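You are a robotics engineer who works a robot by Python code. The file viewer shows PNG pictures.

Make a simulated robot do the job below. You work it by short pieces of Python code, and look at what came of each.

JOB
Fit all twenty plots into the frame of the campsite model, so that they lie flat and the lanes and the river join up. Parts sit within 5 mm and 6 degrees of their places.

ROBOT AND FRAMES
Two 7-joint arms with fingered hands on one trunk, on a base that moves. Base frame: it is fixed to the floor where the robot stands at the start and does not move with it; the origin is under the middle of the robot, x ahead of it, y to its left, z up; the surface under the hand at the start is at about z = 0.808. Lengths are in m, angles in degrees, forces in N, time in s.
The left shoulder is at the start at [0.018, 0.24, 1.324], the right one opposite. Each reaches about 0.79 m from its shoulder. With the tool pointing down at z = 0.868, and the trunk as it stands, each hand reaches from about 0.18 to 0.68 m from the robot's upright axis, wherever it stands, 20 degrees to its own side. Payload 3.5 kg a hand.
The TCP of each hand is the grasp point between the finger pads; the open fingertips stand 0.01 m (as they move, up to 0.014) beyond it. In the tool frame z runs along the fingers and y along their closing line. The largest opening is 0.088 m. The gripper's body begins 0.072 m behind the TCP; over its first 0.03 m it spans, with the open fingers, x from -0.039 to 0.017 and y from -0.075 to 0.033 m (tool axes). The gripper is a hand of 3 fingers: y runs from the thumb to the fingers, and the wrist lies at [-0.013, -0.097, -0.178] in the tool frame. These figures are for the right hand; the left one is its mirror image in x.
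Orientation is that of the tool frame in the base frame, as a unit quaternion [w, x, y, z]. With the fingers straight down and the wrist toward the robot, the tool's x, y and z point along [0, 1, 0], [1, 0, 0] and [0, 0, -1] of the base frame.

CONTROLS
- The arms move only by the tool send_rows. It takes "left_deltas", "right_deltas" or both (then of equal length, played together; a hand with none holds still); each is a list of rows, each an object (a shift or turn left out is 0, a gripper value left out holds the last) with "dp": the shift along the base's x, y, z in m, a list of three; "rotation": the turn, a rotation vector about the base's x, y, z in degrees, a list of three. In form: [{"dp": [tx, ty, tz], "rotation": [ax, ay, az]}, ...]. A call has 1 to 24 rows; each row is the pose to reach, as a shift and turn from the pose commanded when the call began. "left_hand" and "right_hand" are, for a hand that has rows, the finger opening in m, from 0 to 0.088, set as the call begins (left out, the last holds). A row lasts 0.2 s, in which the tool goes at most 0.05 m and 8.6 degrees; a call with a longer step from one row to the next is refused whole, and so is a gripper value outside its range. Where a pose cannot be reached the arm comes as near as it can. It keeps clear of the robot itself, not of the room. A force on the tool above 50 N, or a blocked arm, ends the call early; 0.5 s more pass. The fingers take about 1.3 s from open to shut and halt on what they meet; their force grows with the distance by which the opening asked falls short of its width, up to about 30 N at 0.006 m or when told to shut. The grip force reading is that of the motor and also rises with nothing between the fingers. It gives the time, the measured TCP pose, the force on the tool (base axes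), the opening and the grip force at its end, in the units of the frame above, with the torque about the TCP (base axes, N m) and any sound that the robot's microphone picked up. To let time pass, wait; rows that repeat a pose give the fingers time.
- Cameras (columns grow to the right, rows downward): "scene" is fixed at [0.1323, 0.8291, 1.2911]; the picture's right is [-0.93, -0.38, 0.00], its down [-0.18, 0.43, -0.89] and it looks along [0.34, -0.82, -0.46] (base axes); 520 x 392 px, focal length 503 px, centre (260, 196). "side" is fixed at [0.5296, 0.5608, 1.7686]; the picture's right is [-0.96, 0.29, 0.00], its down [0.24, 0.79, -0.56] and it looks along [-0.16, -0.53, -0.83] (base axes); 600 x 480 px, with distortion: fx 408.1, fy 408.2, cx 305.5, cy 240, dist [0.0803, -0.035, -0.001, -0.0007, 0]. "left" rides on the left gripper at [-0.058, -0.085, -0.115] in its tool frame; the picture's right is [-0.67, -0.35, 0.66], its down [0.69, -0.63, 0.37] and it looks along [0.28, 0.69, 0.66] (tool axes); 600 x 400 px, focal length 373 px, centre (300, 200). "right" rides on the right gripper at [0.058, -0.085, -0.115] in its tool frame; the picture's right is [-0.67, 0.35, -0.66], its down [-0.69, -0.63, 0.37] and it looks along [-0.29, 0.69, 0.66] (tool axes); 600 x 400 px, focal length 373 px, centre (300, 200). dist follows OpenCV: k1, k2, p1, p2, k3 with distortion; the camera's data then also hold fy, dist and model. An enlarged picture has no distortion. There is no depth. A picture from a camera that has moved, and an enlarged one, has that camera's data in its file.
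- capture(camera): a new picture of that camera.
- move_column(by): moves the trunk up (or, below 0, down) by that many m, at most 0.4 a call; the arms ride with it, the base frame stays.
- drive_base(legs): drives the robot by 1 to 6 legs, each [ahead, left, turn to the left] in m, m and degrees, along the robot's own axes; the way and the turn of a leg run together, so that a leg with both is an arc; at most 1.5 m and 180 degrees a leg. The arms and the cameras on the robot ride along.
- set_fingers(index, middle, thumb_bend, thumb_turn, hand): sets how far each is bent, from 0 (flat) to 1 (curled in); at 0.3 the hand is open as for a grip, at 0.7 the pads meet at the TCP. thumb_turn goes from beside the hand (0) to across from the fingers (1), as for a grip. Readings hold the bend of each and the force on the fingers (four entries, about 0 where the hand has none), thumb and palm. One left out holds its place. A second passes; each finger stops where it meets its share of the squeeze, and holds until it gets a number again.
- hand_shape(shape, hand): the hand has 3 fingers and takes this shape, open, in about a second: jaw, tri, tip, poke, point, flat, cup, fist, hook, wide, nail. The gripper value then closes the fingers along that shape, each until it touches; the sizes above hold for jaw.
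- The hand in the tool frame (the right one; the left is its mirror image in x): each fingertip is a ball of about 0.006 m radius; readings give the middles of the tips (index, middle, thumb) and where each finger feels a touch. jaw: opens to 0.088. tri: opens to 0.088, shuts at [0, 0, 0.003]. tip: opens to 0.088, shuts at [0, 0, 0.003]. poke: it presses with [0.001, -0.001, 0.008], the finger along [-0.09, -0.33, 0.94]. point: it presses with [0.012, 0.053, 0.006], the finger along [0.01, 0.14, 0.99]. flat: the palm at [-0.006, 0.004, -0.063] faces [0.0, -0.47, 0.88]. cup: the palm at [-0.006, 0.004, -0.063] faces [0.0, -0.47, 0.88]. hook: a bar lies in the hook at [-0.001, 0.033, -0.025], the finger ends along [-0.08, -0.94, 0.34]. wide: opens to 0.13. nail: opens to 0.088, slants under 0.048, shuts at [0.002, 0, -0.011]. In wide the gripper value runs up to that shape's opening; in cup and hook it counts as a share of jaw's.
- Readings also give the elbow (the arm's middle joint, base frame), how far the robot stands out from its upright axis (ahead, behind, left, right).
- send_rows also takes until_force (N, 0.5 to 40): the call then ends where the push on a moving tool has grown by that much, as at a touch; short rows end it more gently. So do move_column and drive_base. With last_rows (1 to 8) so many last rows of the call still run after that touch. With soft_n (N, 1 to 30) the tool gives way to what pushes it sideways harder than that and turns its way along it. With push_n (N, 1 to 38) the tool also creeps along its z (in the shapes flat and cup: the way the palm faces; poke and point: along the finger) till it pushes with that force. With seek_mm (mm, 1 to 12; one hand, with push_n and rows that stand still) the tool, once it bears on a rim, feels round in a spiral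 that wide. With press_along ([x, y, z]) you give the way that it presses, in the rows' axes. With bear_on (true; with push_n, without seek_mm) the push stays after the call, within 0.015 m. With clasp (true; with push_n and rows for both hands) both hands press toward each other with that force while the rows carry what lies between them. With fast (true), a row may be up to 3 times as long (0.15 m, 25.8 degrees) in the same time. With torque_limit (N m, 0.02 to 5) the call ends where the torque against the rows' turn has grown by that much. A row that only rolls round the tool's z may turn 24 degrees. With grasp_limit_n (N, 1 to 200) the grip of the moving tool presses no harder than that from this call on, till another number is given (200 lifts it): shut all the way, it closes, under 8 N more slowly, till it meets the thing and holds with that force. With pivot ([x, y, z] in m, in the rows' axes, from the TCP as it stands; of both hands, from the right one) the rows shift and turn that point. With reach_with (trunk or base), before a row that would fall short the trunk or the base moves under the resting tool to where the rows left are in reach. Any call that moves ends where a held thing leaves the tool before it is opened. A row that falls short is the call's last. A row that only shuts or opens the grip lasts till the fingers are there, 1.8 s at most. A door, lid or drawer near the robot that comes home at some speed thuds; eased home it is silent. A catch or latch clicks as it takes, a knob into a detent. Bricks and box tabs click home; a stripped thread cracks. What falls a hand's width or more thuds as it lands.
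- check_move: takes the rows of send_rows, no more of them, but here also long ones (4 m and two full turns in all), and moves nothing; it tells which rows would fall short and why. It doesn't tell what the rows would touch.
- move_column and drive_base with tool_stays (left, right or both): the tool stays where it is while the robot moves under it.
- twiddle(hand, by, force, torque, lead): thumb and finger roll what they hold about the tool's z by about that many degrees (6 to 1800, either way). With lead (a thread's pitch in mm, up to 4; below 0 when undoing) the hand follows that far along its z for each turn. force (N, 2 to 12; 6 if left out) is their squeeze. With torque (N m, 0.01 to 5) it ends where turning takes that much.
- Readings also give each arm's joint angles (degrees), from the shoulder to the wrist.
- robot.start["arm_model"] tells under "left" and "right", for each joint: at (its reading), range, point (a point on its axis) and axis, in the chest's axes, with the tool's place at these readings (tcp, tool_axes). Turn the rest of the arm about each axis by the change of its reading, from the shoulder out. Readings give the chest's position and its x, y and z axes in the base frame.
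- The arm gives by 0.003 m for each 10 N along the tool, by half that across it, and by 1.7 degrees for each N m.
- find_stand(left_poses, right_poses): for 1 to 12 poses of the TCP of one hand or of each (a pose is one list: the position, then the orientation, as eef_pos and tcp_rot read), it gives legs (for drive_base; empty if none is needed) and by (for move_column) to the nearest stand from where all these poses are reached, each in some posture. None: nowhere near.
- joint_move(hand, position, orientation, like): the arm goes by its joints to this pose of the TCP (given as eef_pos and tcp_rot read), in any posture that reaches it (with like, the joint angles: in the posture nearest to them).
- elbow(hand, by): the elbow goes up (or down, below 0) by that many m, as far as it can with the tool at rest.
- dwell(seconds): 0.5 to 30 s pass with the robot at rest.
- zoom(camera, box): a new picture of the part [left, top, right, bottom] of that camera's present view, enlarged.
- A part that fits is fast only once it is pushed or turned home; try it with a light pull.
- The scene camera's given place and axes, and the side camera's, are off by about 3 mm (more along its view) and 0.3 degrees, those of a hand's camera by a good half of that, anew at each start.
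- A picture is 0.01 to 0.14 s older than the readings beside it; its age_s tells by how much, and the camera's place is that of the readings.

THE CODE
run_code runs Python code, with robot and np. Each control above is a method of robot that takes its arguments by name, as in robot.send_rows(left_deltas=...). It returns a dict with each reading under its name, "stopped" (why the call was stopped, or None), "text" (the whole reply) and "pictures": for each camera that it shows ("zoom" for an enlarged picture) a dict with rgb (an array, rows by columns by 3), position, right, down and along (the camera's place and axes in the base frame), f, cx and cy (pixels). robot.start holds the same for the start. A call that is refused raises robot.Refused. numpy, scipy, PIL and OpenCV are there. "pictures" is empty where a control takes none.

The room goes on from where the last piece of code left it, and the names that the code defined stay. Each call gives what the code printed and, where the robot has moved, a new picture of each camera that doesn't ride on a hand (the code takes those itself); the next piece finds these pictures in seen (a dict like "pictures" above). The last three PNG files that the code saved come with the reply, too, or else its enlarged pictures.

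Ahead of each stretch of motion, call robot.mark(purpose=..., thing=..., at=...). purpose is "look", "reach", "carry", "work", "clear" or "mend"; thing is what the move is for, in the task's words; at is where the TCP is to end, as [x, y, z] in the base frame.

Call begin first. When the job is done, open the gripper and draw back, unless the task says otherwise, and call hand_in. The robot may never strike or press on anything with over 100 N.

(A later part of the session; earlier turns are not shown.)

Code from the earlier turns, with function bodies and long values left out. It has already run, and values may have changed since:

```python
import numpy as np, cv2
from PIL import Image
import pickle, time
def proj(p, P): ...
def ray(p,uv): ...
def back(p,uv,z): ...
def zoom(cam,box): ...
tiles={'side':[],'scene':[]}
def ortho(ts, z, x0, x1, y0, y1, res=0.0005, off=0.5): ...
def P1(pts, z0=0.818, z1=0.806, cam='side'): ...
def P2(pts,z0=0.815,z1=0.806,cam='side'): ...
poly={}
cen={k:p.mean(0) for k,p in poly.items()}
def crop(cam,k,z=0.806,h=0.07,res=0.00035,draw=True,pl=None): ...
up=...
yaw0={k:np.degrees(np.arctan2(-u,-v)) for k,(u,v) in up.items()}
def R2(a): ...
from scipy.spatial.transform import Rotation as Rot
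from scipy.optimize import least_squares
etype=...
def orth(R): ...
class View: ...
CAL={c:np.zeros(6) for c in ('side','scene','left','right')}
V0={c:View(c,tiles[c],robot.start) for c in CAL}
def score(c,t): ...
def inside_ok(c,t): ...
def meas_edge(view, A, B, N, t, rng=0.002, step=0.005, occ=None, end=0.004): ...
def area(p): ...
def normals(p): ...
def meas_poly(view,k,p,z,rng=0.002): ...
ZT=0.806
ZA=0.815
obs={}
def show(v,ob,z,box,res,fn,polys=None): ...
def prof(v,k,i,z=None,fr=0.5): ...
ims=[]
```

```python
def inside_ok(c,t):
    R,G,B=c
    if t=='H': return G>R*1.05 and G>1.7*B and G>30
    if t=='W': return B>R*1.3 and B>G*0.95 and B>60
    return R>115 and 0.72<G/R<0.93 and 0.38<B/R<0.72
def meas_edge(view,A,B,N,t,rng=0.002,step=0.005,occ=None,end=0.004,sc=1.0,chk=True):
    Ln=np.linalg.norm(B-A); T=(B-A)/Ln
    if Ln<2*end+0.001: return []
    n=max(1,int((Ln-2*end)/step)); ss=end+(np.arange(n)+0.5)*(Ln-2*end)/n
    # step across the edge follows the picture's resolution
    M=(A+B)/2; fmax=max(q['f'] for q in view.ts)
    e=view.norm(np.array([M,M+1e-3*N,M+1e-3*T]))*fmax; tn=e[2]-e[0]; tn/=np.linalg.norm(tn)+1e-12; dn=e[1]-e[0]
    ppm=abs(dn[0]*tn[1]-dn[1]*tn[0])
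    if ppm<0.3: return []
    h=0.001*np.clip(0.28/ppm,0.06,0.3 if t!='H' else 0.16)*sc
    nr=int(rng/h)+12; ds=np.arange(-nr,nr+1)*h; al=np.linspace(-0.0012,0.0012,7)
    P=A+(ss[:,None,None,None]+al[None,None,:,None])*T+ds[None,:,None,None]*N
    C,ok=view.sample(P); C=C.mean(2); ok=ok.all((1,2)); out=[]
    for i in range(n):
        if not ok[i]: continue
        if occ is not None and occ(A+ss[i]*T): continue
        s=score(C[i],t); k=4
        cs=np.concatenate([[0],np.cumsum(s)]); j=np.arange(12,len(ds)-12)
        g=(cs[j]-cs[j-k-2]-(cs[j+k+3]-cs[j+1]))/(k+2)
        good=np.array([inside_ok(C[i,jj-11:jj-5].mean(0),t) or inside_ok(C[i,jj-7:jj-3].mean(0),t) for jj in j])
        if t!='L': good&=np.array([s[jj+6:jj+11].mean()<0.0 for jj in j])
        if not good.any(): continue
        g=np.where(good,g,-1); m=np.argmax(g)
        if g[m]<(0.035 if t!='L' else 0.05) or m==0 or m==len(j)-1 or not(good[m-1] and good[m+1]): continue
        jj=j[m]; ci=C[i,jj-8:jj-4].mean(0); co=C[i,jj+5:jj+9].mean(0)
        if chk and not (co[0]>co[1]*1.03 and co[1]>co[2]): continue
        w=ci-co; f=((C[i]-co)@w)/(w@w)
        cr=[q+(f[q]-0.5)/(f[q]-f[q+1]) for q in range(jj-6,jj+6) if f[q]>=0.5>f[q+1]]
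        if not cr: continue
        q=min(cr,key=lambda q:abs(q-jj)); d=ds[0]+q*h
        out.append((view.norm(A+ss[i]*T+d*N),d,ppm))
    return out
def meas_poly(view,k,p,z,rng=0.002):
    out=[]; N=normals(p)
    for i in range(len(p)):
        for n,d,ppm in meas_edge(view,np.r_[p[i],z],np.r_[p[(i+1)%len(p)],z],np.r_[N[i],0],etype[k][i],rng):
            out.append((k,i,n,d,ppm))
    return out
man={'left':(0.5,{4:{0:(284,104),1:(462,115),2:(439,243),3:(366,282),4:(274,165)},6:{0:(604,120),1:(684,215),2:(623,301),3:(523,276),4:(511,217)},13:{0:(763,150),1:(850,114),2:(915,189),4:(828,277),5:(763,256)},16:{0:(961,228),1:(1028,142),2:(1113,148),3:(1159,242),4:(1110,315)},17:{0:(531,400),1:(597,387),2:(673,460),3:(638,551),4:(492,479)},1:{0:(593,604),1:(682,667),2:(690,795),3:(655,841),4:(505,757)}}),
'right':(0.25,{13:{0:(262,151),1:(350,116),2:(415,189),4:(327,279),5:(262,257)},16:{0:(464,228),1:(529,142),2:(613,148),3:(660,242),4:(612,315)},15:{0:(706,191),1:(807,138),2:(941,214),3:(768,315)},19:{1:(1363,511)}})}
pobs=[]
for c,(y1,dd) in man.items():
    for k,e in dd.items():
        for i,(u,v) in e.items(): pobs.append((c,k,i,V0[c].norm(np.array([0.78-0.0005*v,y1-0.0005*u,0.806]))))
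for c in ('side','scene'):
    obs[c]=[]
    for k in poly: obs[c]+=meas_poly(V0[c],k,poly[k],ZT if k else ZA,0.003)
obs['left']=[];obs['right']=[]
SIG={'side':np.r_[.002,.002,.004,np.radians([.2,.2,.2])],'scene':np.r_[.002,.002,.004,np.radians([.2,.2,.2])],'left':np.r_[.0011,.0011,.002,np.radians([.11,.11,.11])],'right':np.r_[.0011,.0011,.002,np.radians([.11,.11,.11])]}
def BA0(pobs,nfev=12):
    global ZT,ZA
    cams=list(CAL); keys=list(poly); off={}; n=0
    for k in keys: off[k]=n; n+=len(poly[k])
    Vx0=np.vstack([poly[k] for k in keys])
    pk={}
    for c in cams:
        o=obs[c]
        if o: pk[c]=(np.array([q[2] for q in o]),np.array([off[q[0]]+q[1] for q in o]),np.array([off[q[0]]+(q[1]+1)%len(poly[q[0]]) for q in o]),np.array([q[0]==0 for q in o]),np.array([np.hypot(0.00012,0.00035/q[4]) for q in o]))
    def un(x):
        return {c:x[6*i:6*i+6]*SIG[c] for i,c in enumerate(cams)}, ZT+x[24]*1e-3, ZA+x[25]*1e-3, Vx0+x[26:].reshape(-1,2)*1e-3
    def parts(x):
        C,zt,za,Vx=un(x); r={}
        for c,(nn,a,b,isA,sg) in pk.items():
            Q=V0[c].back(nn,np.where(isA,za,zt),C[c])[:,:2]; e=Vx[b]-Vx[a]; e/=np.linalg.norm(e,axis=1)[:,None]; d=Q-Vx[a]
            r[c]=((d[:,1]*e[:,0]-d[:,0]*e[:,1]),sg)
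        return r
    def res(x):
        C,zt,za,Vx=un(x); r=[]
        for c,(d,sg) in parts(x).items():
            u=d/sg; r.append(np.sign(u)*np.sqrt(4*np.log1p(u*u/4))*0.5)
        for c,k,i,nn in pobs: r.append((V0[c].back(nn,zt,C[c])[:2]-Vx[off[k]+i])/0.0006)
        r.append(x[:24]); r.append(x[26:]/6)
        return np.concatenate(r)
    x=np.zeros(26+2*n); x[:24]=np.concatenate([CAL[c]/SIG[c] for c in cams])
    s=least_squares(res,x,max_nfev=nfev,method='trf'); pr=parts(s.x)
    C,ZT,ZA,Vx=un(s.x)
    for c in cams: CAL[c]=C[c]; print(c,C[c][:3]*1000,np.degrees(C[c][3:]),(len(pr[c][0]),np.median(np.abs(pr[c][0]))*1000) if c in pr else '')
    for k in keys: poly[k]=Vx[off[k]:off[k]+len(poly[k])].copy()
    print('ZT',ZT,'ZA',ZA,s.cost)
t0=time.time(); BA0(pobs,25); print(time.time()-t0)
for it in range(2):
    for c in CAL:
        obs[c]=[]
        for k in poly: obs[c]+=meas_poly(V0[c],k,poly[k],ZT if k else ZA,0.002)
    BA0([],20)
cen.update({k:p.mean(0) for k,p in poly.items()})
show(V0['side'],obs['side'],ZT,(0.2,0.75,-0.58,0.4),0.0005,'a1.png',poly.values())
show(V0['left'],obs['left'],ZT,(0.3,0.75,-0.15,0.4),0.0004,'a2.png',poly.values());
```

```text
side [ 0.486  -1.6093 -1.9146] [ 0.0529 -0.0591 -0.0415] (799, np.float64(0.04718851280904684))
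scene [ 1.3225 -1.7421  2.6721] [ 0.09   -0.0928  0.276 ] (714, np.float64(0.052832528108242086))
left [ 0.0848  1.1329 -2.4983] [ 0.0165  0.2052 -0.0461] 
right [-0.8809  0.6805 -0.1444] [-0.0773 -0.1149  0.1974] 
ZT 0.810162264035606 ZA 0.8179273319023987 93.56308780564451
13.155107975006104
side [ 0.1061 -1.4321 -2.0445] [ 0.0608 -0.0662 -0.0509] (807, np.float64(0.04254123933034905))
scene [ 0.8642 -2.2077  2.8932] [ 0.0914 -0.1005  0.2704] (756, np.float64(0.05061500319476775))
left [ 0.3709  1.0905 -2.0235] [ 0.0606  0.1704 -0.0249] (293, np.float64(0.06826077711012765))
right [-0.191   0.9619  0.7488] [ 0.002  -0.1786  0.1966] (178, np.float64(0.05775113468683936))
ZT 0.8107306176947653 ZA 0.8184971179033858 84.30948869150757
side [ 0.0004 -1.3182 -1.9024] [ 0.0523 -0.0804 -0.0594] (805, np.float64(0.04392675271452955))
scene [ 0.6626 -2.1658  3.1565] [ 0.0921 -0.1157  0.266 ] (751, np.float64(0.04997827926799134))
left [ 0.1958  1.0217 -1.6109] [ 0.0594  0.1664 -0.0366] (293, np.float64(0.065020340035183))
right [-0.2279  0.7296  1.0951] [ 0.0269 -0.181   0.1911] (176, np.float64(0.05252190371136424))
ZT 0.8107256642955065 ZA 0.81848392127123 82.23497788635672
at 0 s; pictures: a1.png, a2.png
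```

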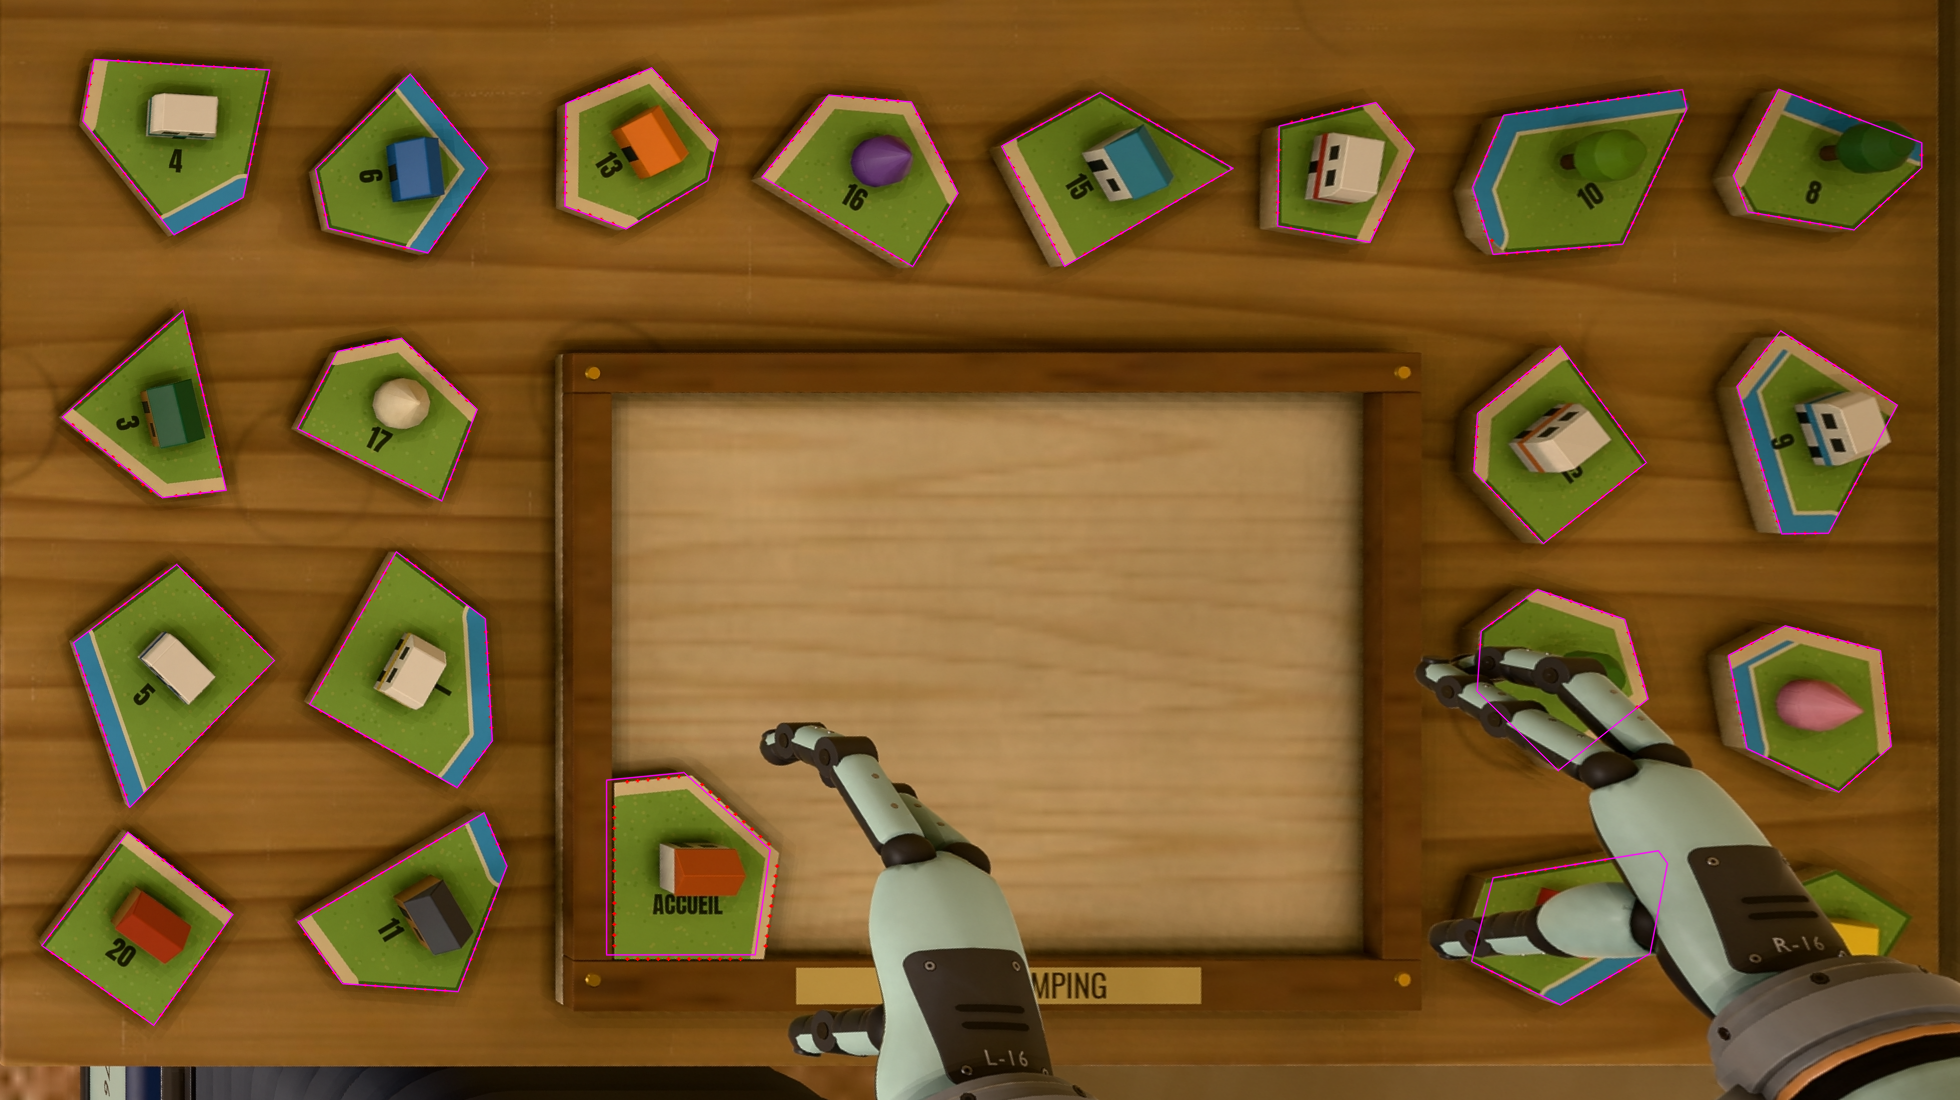

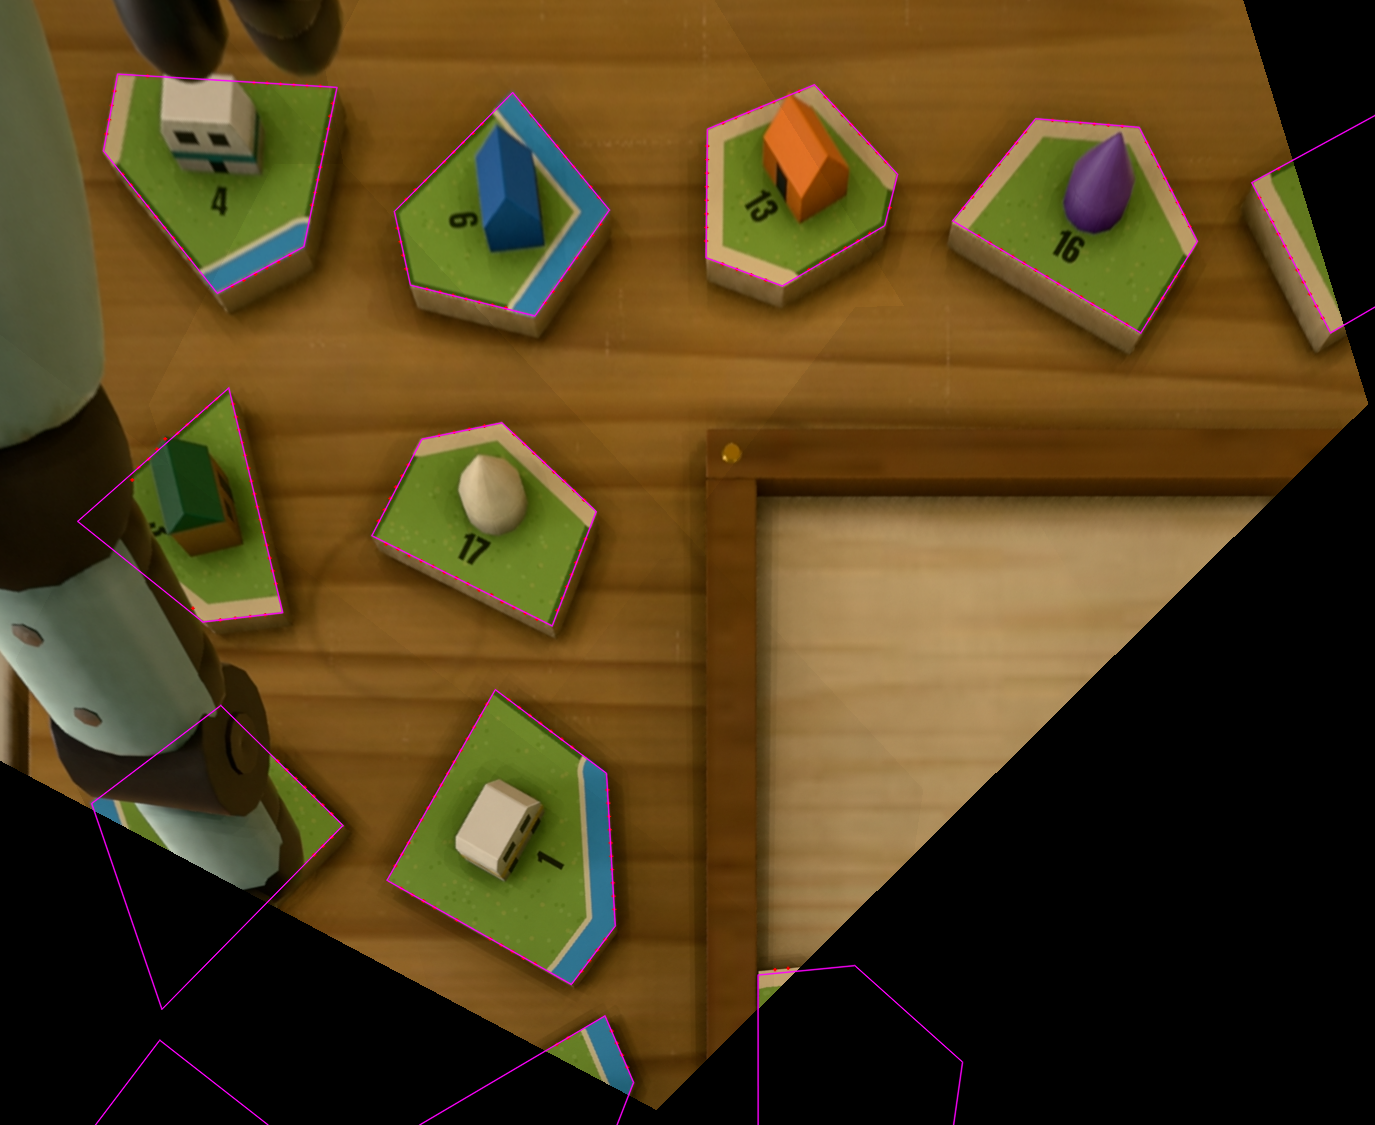

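```python
def gen_edge(view,A,B,N,rng=0.002,step=0.01,h=0.0001,sign=0,thr=8,end=0.008):
    Ln=np.linalg.norm(B-A); T=(B-A)/Ln; n=max(1,int((Ln-2*end)/step)); ss=end+(np.arange(n)+0.5)*(Ln-2*end)/n
    nr=int(rng/h)+10; ds=np.arange(-nr,nr+1)*h; al=np.linspace(-0.003,0.003,13)
    P=A+(ss[:,None,None,None]+al[None,None,:,None])*T+ds[None,:,None,None]*N
    C,ok=view.sample(P); C=C.mean(2); ok=ok.all((1,2)); out=[]
    for i in range(n):
        if not ok[i]: continue
        s=C[i].mean(1); cs=np.r_[0,np.cumsum(s)]; j=np.arange(10,len(ds)-10)
        g=((cs[j+5]-cs[j+1])-(cs[j]-cs[j-4]))/4; g=g*sign if sign else np.abs(g); m=np.argmax(g)
        if g[m]<thr or m in(0,len(j)-1): continue
        ci=C[i,j[m]-8]; co=C[i,j[m]+8]
        if not(ci[0]>1.15*ci[1] or co[0]>1.15*co[1]) or ci[1]>ci[0] or co[1]>co[0]: continue
        q=j[m]+0.5*(g[m-1]-g[m+1])/(g[m-1]-2*g[m]+g[m+1]); d=ds[0]+q*h
        out.append((view.norm(A+ss[i]*T+d*N),d,g[m]))
    return out
# frame corners (inner, top): far-left, far-right, near-right, near-left
FR=np.array([[0.5548,0.0975],[0.5548,-0.2830],[0.2725,-0.2830],[0.2725,0.0975]])
ZF=0.8185; ZB=ZF-0.012
for c,v in V0.items():
    N=normals(FR)
    for i in range(4):
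        for z in (ZF,ZB):
            o=gen_edge(v,np.r_[FR[i],z],np.r_[FR[(i+1)%4],z],np.r_[N[i],0],0.0025,thr=4)
            if len(o)<5: continue
            Q=v.back(np.array([q[0] for q in o]),z); ax=0 if i%2==0 else 1
            cf=np.polyfit(Q[:,1-ax],Q[:,ax],1); r=Q[:,ax]-np.polyval(cf,Q[:,1-ax]); kp=np.abs(r)<max(2*np.median(np.abs(r)),1e-4); cf=np.polyfit(Q[kp,1-ax],Q[kp,ax],1)
            print(c,i,z,len(o),'mid %.5f'%np.polyval(cf,FR[:,1-ax].mean()),'slope deg %.3f'%np.degrees(cf[0]),'mad %.3f'%(1000*np.median(np.abs(r))),'g %.0f'%np.median([q[2] for q in o]))
print(poly[0])
ims=[V0[c].ortho(ZF,x-0.03,x+0.03,y-0.03,y+0.03,0.00012) for c in ('side','scene') for x,y in FR]
Image.fromarray(np.vstack([np.hstack(ims[:4]),np.hstack(ims[4:])])).save('a3.png')
```

```text
side 0 0.8185 36 mid 0.55366 slope deg -0.056 mad 0.046 g 12
side 0 0.8065 36 mid 0.55394 slope deg -0.053 mad 0.029 g 11
side 1 0.8185 11 mid -0.28399 slope deg -0.077 mad 0.069 g 5
side 1 0.8065 26 mid -0.28483 slope deg -0.021 mad 0.049 g 7
side 2 0.8185 23 mid 0.27181 slope deg -0.166 mad 0.561 g 7
side 2 0.8065 18 mid 0.27452 slope deg -0.057 mad 0.200 g 7
side 3 0.8185 19 mid 0.09803 slope deg 0.034 mad 0.057 g 21
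scene 0 0.8185 36 mid 0.55391 slope deg -0.087 mad 0.055 g 8
scene 0 0.8065 35 mid 0.55456 slope deg -0.061 mad 0.011 g 26
scene 1 0.8065 26 mid -0.28524 slope deg 0.012 mad 0.019 g 12
scene 2 0.8185 30 mid 0.27187 slope deg -0.036 mad 0.061 g 31
scene 2 0.8065 28 mid 0.27261 slope deg 0.524 mad 0.705 g 57
scene 3 0.8185 18 mid 0.09844 slope deg 0.015 mad 0.122 g 39
scene 3 0.8065 6 mid 0.09938 slope deg 0.041 mad 0.041 g 4
left 0 0.8185 19 mid 0.55384 slope deg -0.083 mad 0.028 g 8
left 0 0.8065 19 mid 0.55444 slope deg -0.026 mad 0.007 g 19
left 3 0.8185 17 mid 0.09772 slope deg 0.011 mad 0.175 g 6
left 3 0.8065 17 mid 0.09747 slope deg -0.006 mad 0.244 g 6
right 0 0.8185 35 mid 0.55384 slope deg -0.080 mad 0.054 g 8
right 0 0.8065 36 mid 0.55449 slope deg -0.068 mad 0.015 g 21
[[0.3602 0.097 ]
 [0.3639 0.0582]
 [0.3254 0.0152]
 [0.2728 0.0226]
 [0.2728 0.0969]]
at 0 s; pictures: a3.png
```

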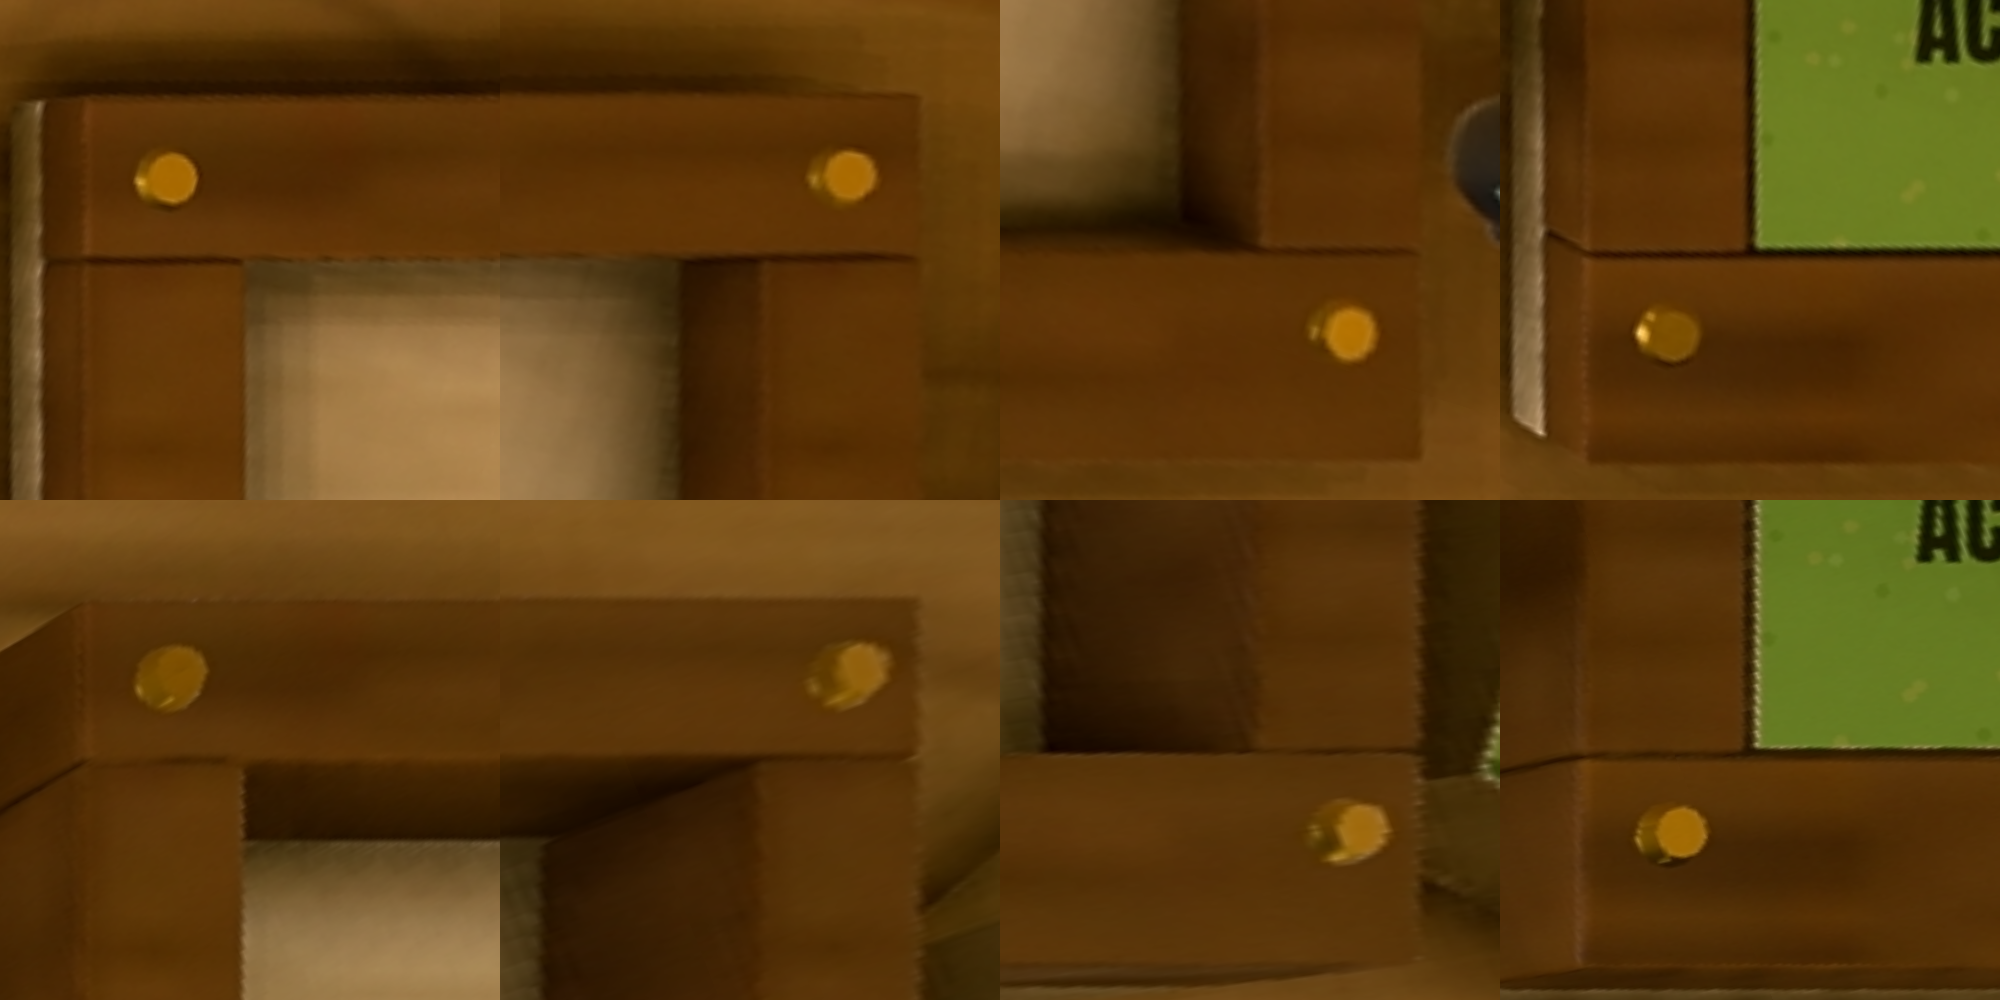

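```python
FC=np.array([0.41283,-0.0930]); FW=0.2819; FH=0.3819; FY=0.05
FR=FC+np.array([[FW/2,FH/2],[FW/2,-FH/2],[-FW/2,-FH/2],[-FW/2,FH/2]])@R2(FY).T
fr_e={0:[(1,4),(2,5),(3,0),(4,0),(5,0)],1:[(5,1),(10,1),(15,2),(20,1)],2:[(0,3),(16,4),(17,3),(19,1),(20,2)],3:[(1,3),(11,0),(0,4)]}
pairs=[(1,0,2,4),(1,1,6,0),(1,2,11,1),(2,0,3,3),(2,2,7,4),(2,3,6,1),(3,1,4,4),(3,2,9,0),(4,1,5,3),(4,2,10,5),(4,3,9,1),(5,2,10,0),(6,2,7,3),(6,3,12,4),(6,4,11,2),(7,5,9,4),(7,0,8,5),(7,1,13,1),(7,2,12,5),(8,0,9,3),(9,2,10,4),(8,3,18,4),(8,4,13,2),(10,2,15,1),(11,3,12,3),(11,4,0,0),(12,2,0,1),(12,1,16,1),(12,0,13,0),(13,3,18,3),(13,4,17,0),(13,5,16,2),(15,3,20,0),(16,0,0,2),(16,3,17,4),(17,1,18,2),(17,2,19,2),(18,1,19,3),(19,0,20,3)]
def edge(p,i): return p[i],p[(i+1)%len(p)]
def solve_puzzle(init=None,verbose=True):
    ks=[k for k in poly if k]
    def place(x,k):
        if k==0: return poly[0]
        j=ks.index(k); return (poly[k]-cen[k])@R2(x[3*j+2]).T+x[3*j:3*j+2]*1e-3
    NF=normals(FR)
    def res(x,rough=False,lab=None):
        pl={k:place(x,k) for k in poly}; r=[]; g=x[-2]; gf=x[-1]
        for a,i,b,j in pairs:
            A0,A1=edge(pl[a],i); B0,B1=edge(pl[b],j); n=(normals(pl[a])[i]-normals(pl[b])[j])/2
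            if rough: r+=list((A0-B1)*1e3)+list((A1-B0)*1e3); continue
            Ln=min(np.linalg.norm(A1-A0),np.linalg.norm(B1-B0)); M=(A0+A1+B0+B1)/4; T=np.array([-n[1],n[0]]); na=normals(pl[a])[i]; nb=normals(pl[b])[j]
            for s in (-0.35,0.35):
                Q=M+s*Ln*T; r.append((((Q-A0)@na+(Q-B0)@nb)*1e3-g)*min(1,Ln/0.04))
                if lab is not None: lab.append((a,i,b,j))
        for f,l in fr_e.items():
            for k,i in l:
                A0,A1=edge(pl[k],i)
                for s in (0.15,0.85):
                    r.append(((FR[f]-(A0*s+A1*(1-s)))@NF[f]*1e3-gf)*min(1,np.linalg.norm(A1-A0)/0.04))
                    if lab is not None: lab.append(('F',f,k,i))
        return np.array(r)
    x=np.r_[np.concatenate([[410,-90,-yaw0[k]] for k in ks]),2,1.]
    x=least_squares(lambda x:np.r_[res(x,True),x[-2]-2,x[-1]-1],x).x
    x=least_squares(res,x,loss='soft_l1',f_scale=0.1).x
    lab=[]; r=res(x,lab=lab)
    if verbose:
        print('gap',x[-2:],'rms',r.std())
        for l,q in zip(lab,r):
            if abs(q)>0.15: print(l,round(q,2))
    return {k:(x[3*j:3*j+2]*1e-3,x[3*j+2]) for j,k in enumerate(ks)},x[-2:]
goal,gaps=solve_puzzle()
def gpoly(k): return poly[0] if k==0 else (poly[k]-cen[k])@R2(goal[k][1]).T+goal[k][0]
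for k in sorted(goal): print(k,cen[k],goal[k][0],round(goal[k][1],2))
res_=0.00025; x1,y1=0.57,0.115; H,W=int(0.315/res_),int(0.415/res_)
X,Y=np.meshgrid(x1-res_*np.arange(H),y1-res_*np.arange(W),indexing='ij'); im=V0['side'].ortho(ZF,x1-H*res_,x1,y1-W*res_,y1,res_)//2
for k in poly:
    m=np.zeros((H,W),np.uint8); g=gpoly(k); cv2.fillPoly(m,[np.int32(np.c_[y1-g[:,1],x1-g[:,0]]/res_*16)],1,8,4); m=m>0
    Q=np.c_[X[m],Y[m]]
    if k: Q=(Q-goal[k][0])@R2(goal[k][1])+cen[k]
    im[m]=V0['scene' if k in(2,12) else 'side'].sample(np.c_[Q,np.full(len(Q),ZT if k else ZA)])[0]
Image.fromarray(im).save('plan.png')
```

```text
gap [0.7027 0.9248] rms 0.5491318593407903
(1, 0, 2, 4) -0.74
(1, 0, 2, 4) -0.75
(1, 2, 11, 1) -0.71
(1, 2, 11, 1) -0.78
(2, 0, 3, 3) -0.23
(2, 2, 7, 4) 1.7
(2, 2, 7, 4) -2.96
(2, 3, 6, 1) 0.16
(2, 3, 6, 1) 0.25
(4, 2, 10, 5) -0.2
(7, 1, 13, 1) -0.21
(9, 2, 10, 4) -0.18
(8, 4, 13, 2) -0.2
(8, 4, 13, 2) -0.79
(10, 2, 15, 1) -0.32
(10, 2, 15, 1) -0.27
(11, 3, 12, 3) 0.33
(11, 4, 0, 0) -0.16
(12, 1, 16, 1) 1.1
(12, 1, 16, 1) 1.02
(13, 5, 16, 2) -0.23
(15, 3, 20, 0) -0.18
(16, 3, 17, 4) 0.22
(16, 3, 17, 4) 0.21
('F', 0, 1, 4) -0.19
('F', 0, 1, 4) -0.42
('F', 0, 2, 5) 1.49
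('F', 0, 2, 5) 3.59
('F', 1, 10, 1) 0.19
('F', 1, 10, 1) -0.51
('F', 1, 15, 2) -0.15
('F', 2, 20, 2) -0.15
('F', 3, 1, 3) -0.26
('F', 3, 1, 3) -0.35
('F', 3, 11, 0) 0.15
('F', 3, 11, 0) 0.22
1 [0.4099 0.1862] [0.5074 0.058 ] -60.58
2 [ 0.2909 -0.3915] [ 0.5024 -0.0278] -71.55
3 [0.5358 0.321 ] [ 0.5271 -0.0875] 76.55
4 [0.682  0.3138] [ 0.5169 -0.1674] 3.46
5 [0.4158 0.3184] [ 0.5112 -0.2464] 44.61
6 [0.661  0.2032] [0.4506 0.0161] 83.22
7 [ 0.3987 -0.5057] [ 0.4316 -0.0484] -85.46
8 [ 0.6655 -0.5129] [ 0.4168 -0.1215] 17.63
9 [ 0.5313 -0.5023] [ 0.4718 -0.1221] 70.31
10 [ 0.6669 -0.3882] [ 0.4462 -0.2202] -34.62
11 [0.2926 0.1913] [0.4142 0.0695] 59.63
12 [ 0.4168 -0.377 ] [0.3752 0.0072] -80.37
13 [0.673  0.0807] [ 0.3616 -0.0636] 58.35
15 [ 0.6661 -0.1497] [ 0.3815 -0.2496] 59.75
16 [ 0.6669 -0.0371] [ 0.3059 -0.0237] 30.88
17 [0.5474 0.2047] [ 0.304  -0.1033] 26.61
18 [ 0.6656 -0.2715] [ 0.3562 -0.1266] -81.22
19 [ 0.5266 -0.3699] [ 0.3117 -0.1765] -38.15
20 [0.2855 0.3307] [ 0.3076 -0.2492] 35.52
at 0 s; pictures: plan.png
```

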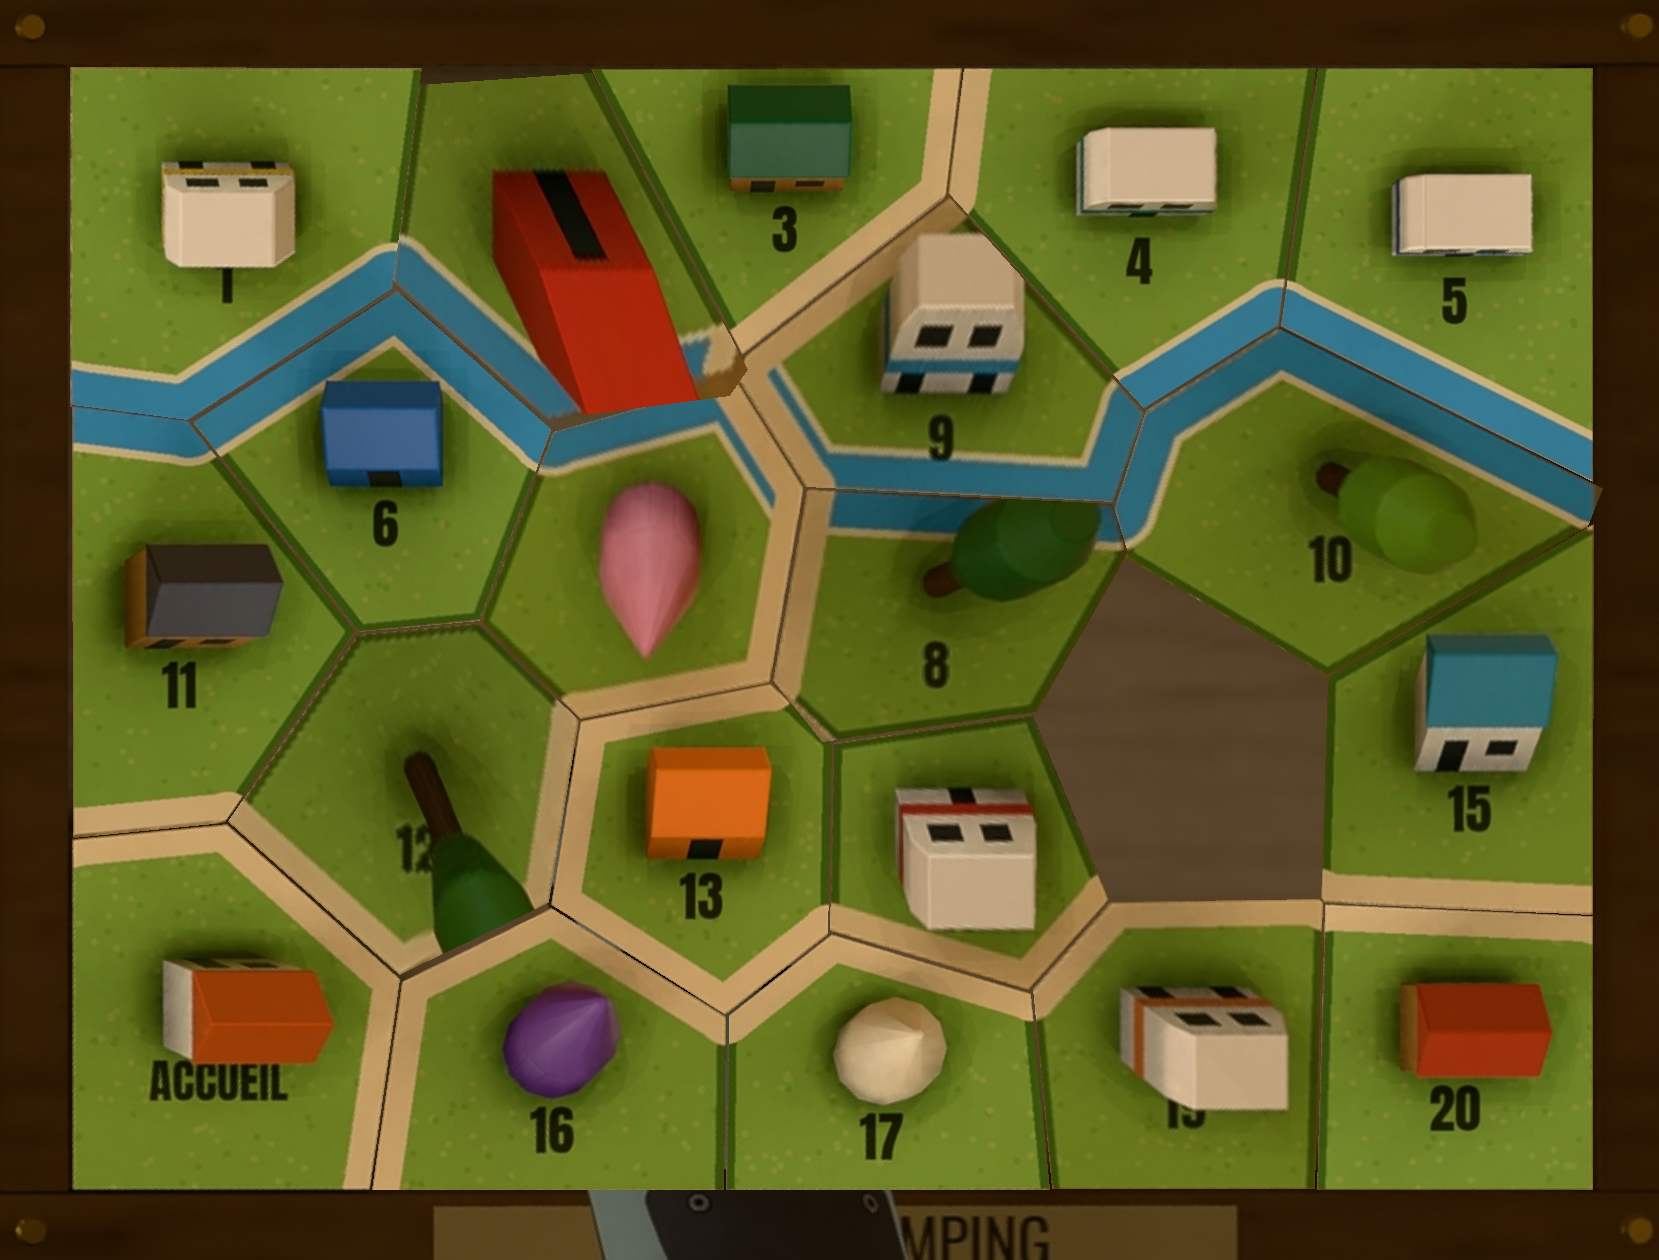

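```python
def centroid(p):
    q=np.roll(p,-1,0); c=p[:,0]*q[:,1]-p[:,1]*q[:,0]
    return ((p+q)*c[:,None]).sum(0)/(3*c.sum())
def elev(v,c,z0,w=0.03,h0=-0.015,h1=0.055,res=0.0002,n=None):
    p,R=v.pose(); d=np.r_[c-p[:2]] if n is None else n; d=d/np.linalg.norm(d); r=np.array([d[1],-d[0]])
    S,Z=np.meshgrid(np.arange(-w,w,res),np.arange(h1,h0,-res))
    P=np.stack([c[0]+S*r[0],c[1]+S*r[1],z0+Z],-1); im=v.sample(P)[0].clip(0,255).astype(np.uint8).copy()
    for z in np.arange(0,h1,0.01):
        y=int((h1-z)/res); cv2.line(im,(0,y),(25,y),(255,255,255),1); cv2.putText(im,'%d'%round(z*1000),(0,y-2),0,0.4,(255,255,255),1)
    for s in np.arange(-0.02,0.021,0.01):
        x=int((s+w)/res); cv2.line(im,(x,im.shape[0]-15),(x,im.shape[0]),(255,255,255),1)
    return im
ims=[]
for k in [1,2,3,4,5,6,7,8,9,10,11,12,13,15,16,17,18,19,20,0]:
    im=elev(V0['scene'],centroid(poly[k]),ZT if k else ZA,w=0.035,res=0.00018); cv2.putText(im,str(k),(40,25),0,0.8,(255,255,0),2); ims.append(im)
Image.fromarray(np.vstack([np.hstack(ims[i*5:i*5+5]) for i in range(4)])).save('knobs.png')
```

```text
at 0 s; pictures: knobs.png
```

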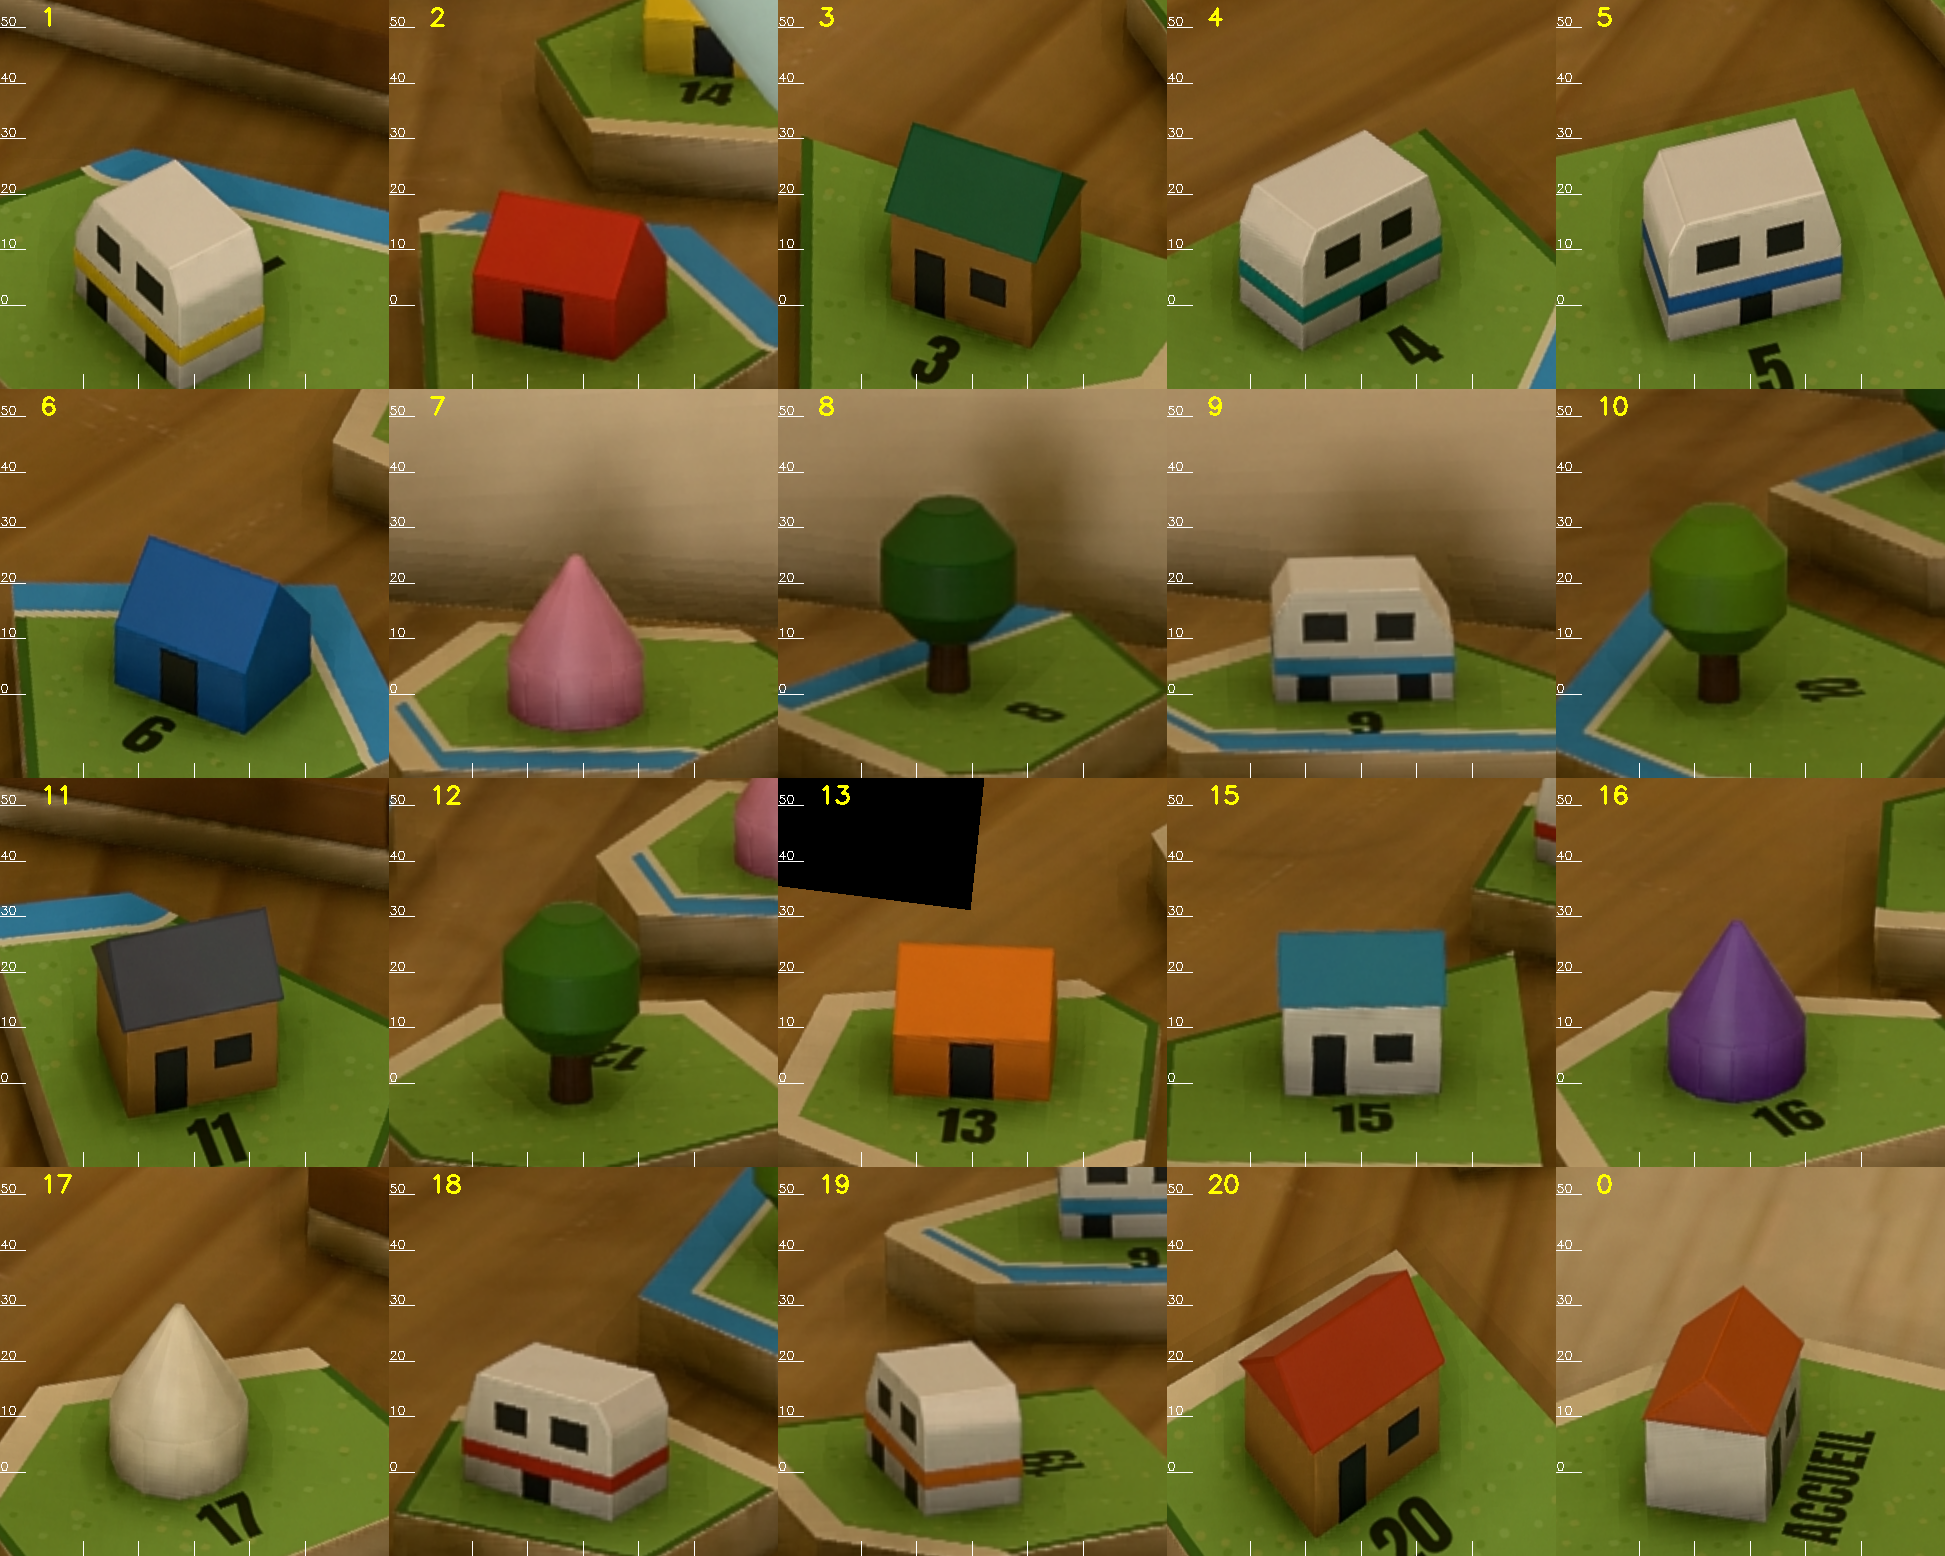

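```python
zs=[zoom('side',[330,100,570,400]),zoom('scene',[330,130,520,392])]
Image.fromarray(zs[0]['rgb']).resize((zs[0]['rgb'].shape[1]*2,zs[0]['rgb'].shape[0]*2)).save('b1.png')
Image.fromarray(zs[1]['rgb']).resize((zs[1]['rgb'].shape[1]*2,zs[1]['rgb'].shape[0]*2)).save('b2.png')
RD=np.array([[0,1,0],[1,0,0],[0,0,-1.]]).T
def Rtool(yaw): return Rot.from_euler('z',yaw,degrees=True).as_matrix()@RD
def quat(R):
    q=Rot.from_matrix(R).as_quat(); return [q[3],q[0],q[1],q[2]]
def Rq(q): return Rot.from_quat([q[1],q[2],q[3],q[0]]).as_matrix()
def pose7(p,yaw): return [float(a) for a in list(p)+quat(Rtool(yaw))]
for k,h in ((6,'left'),(13,'left'),(4,'left'),(5,'left'),(20,'left'),(15,'right'),(18,'right'),(8,'right'),(9,'right')):
    ps=[pose7(np.r_[cen[k],0.823],-goal[k][1]),pose7(np.r_[goal[k][0],0.831],0)]
    r=robot.find_stand(**{h+'_poses':ps}); print(k,h,r['text'])
```

```text
6 left legs: [[0.075, 0.0, 0.0]]
by: -0.3
13 left legs: [[0.0, 0.0, -15.0]]
by: -0.3
4 left legs: [[0.075, 0.0, 0.0]]
by: -0.3
5 left legs: [[0.075, -0.075, 0.0]]
by: -0.3
20 left legs: [[-0.075, -0.075, 0.0]]
by: -0.3
15 right legs: [[0.0, 0.15, 0.0], [0.0, 0.0, 15.0]]
by: -0.3
18 right legs: [[0.075, -0.15, 0.0], [0.0, 0.0, 15.0]]
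by: -0.2
8 right legs: [[0.075, -0.075, 0.0]]
by: -0.2
9 right legs: []
by: -0.2
at 0 s; pictures: scene, side, b1.png, b2.png
```

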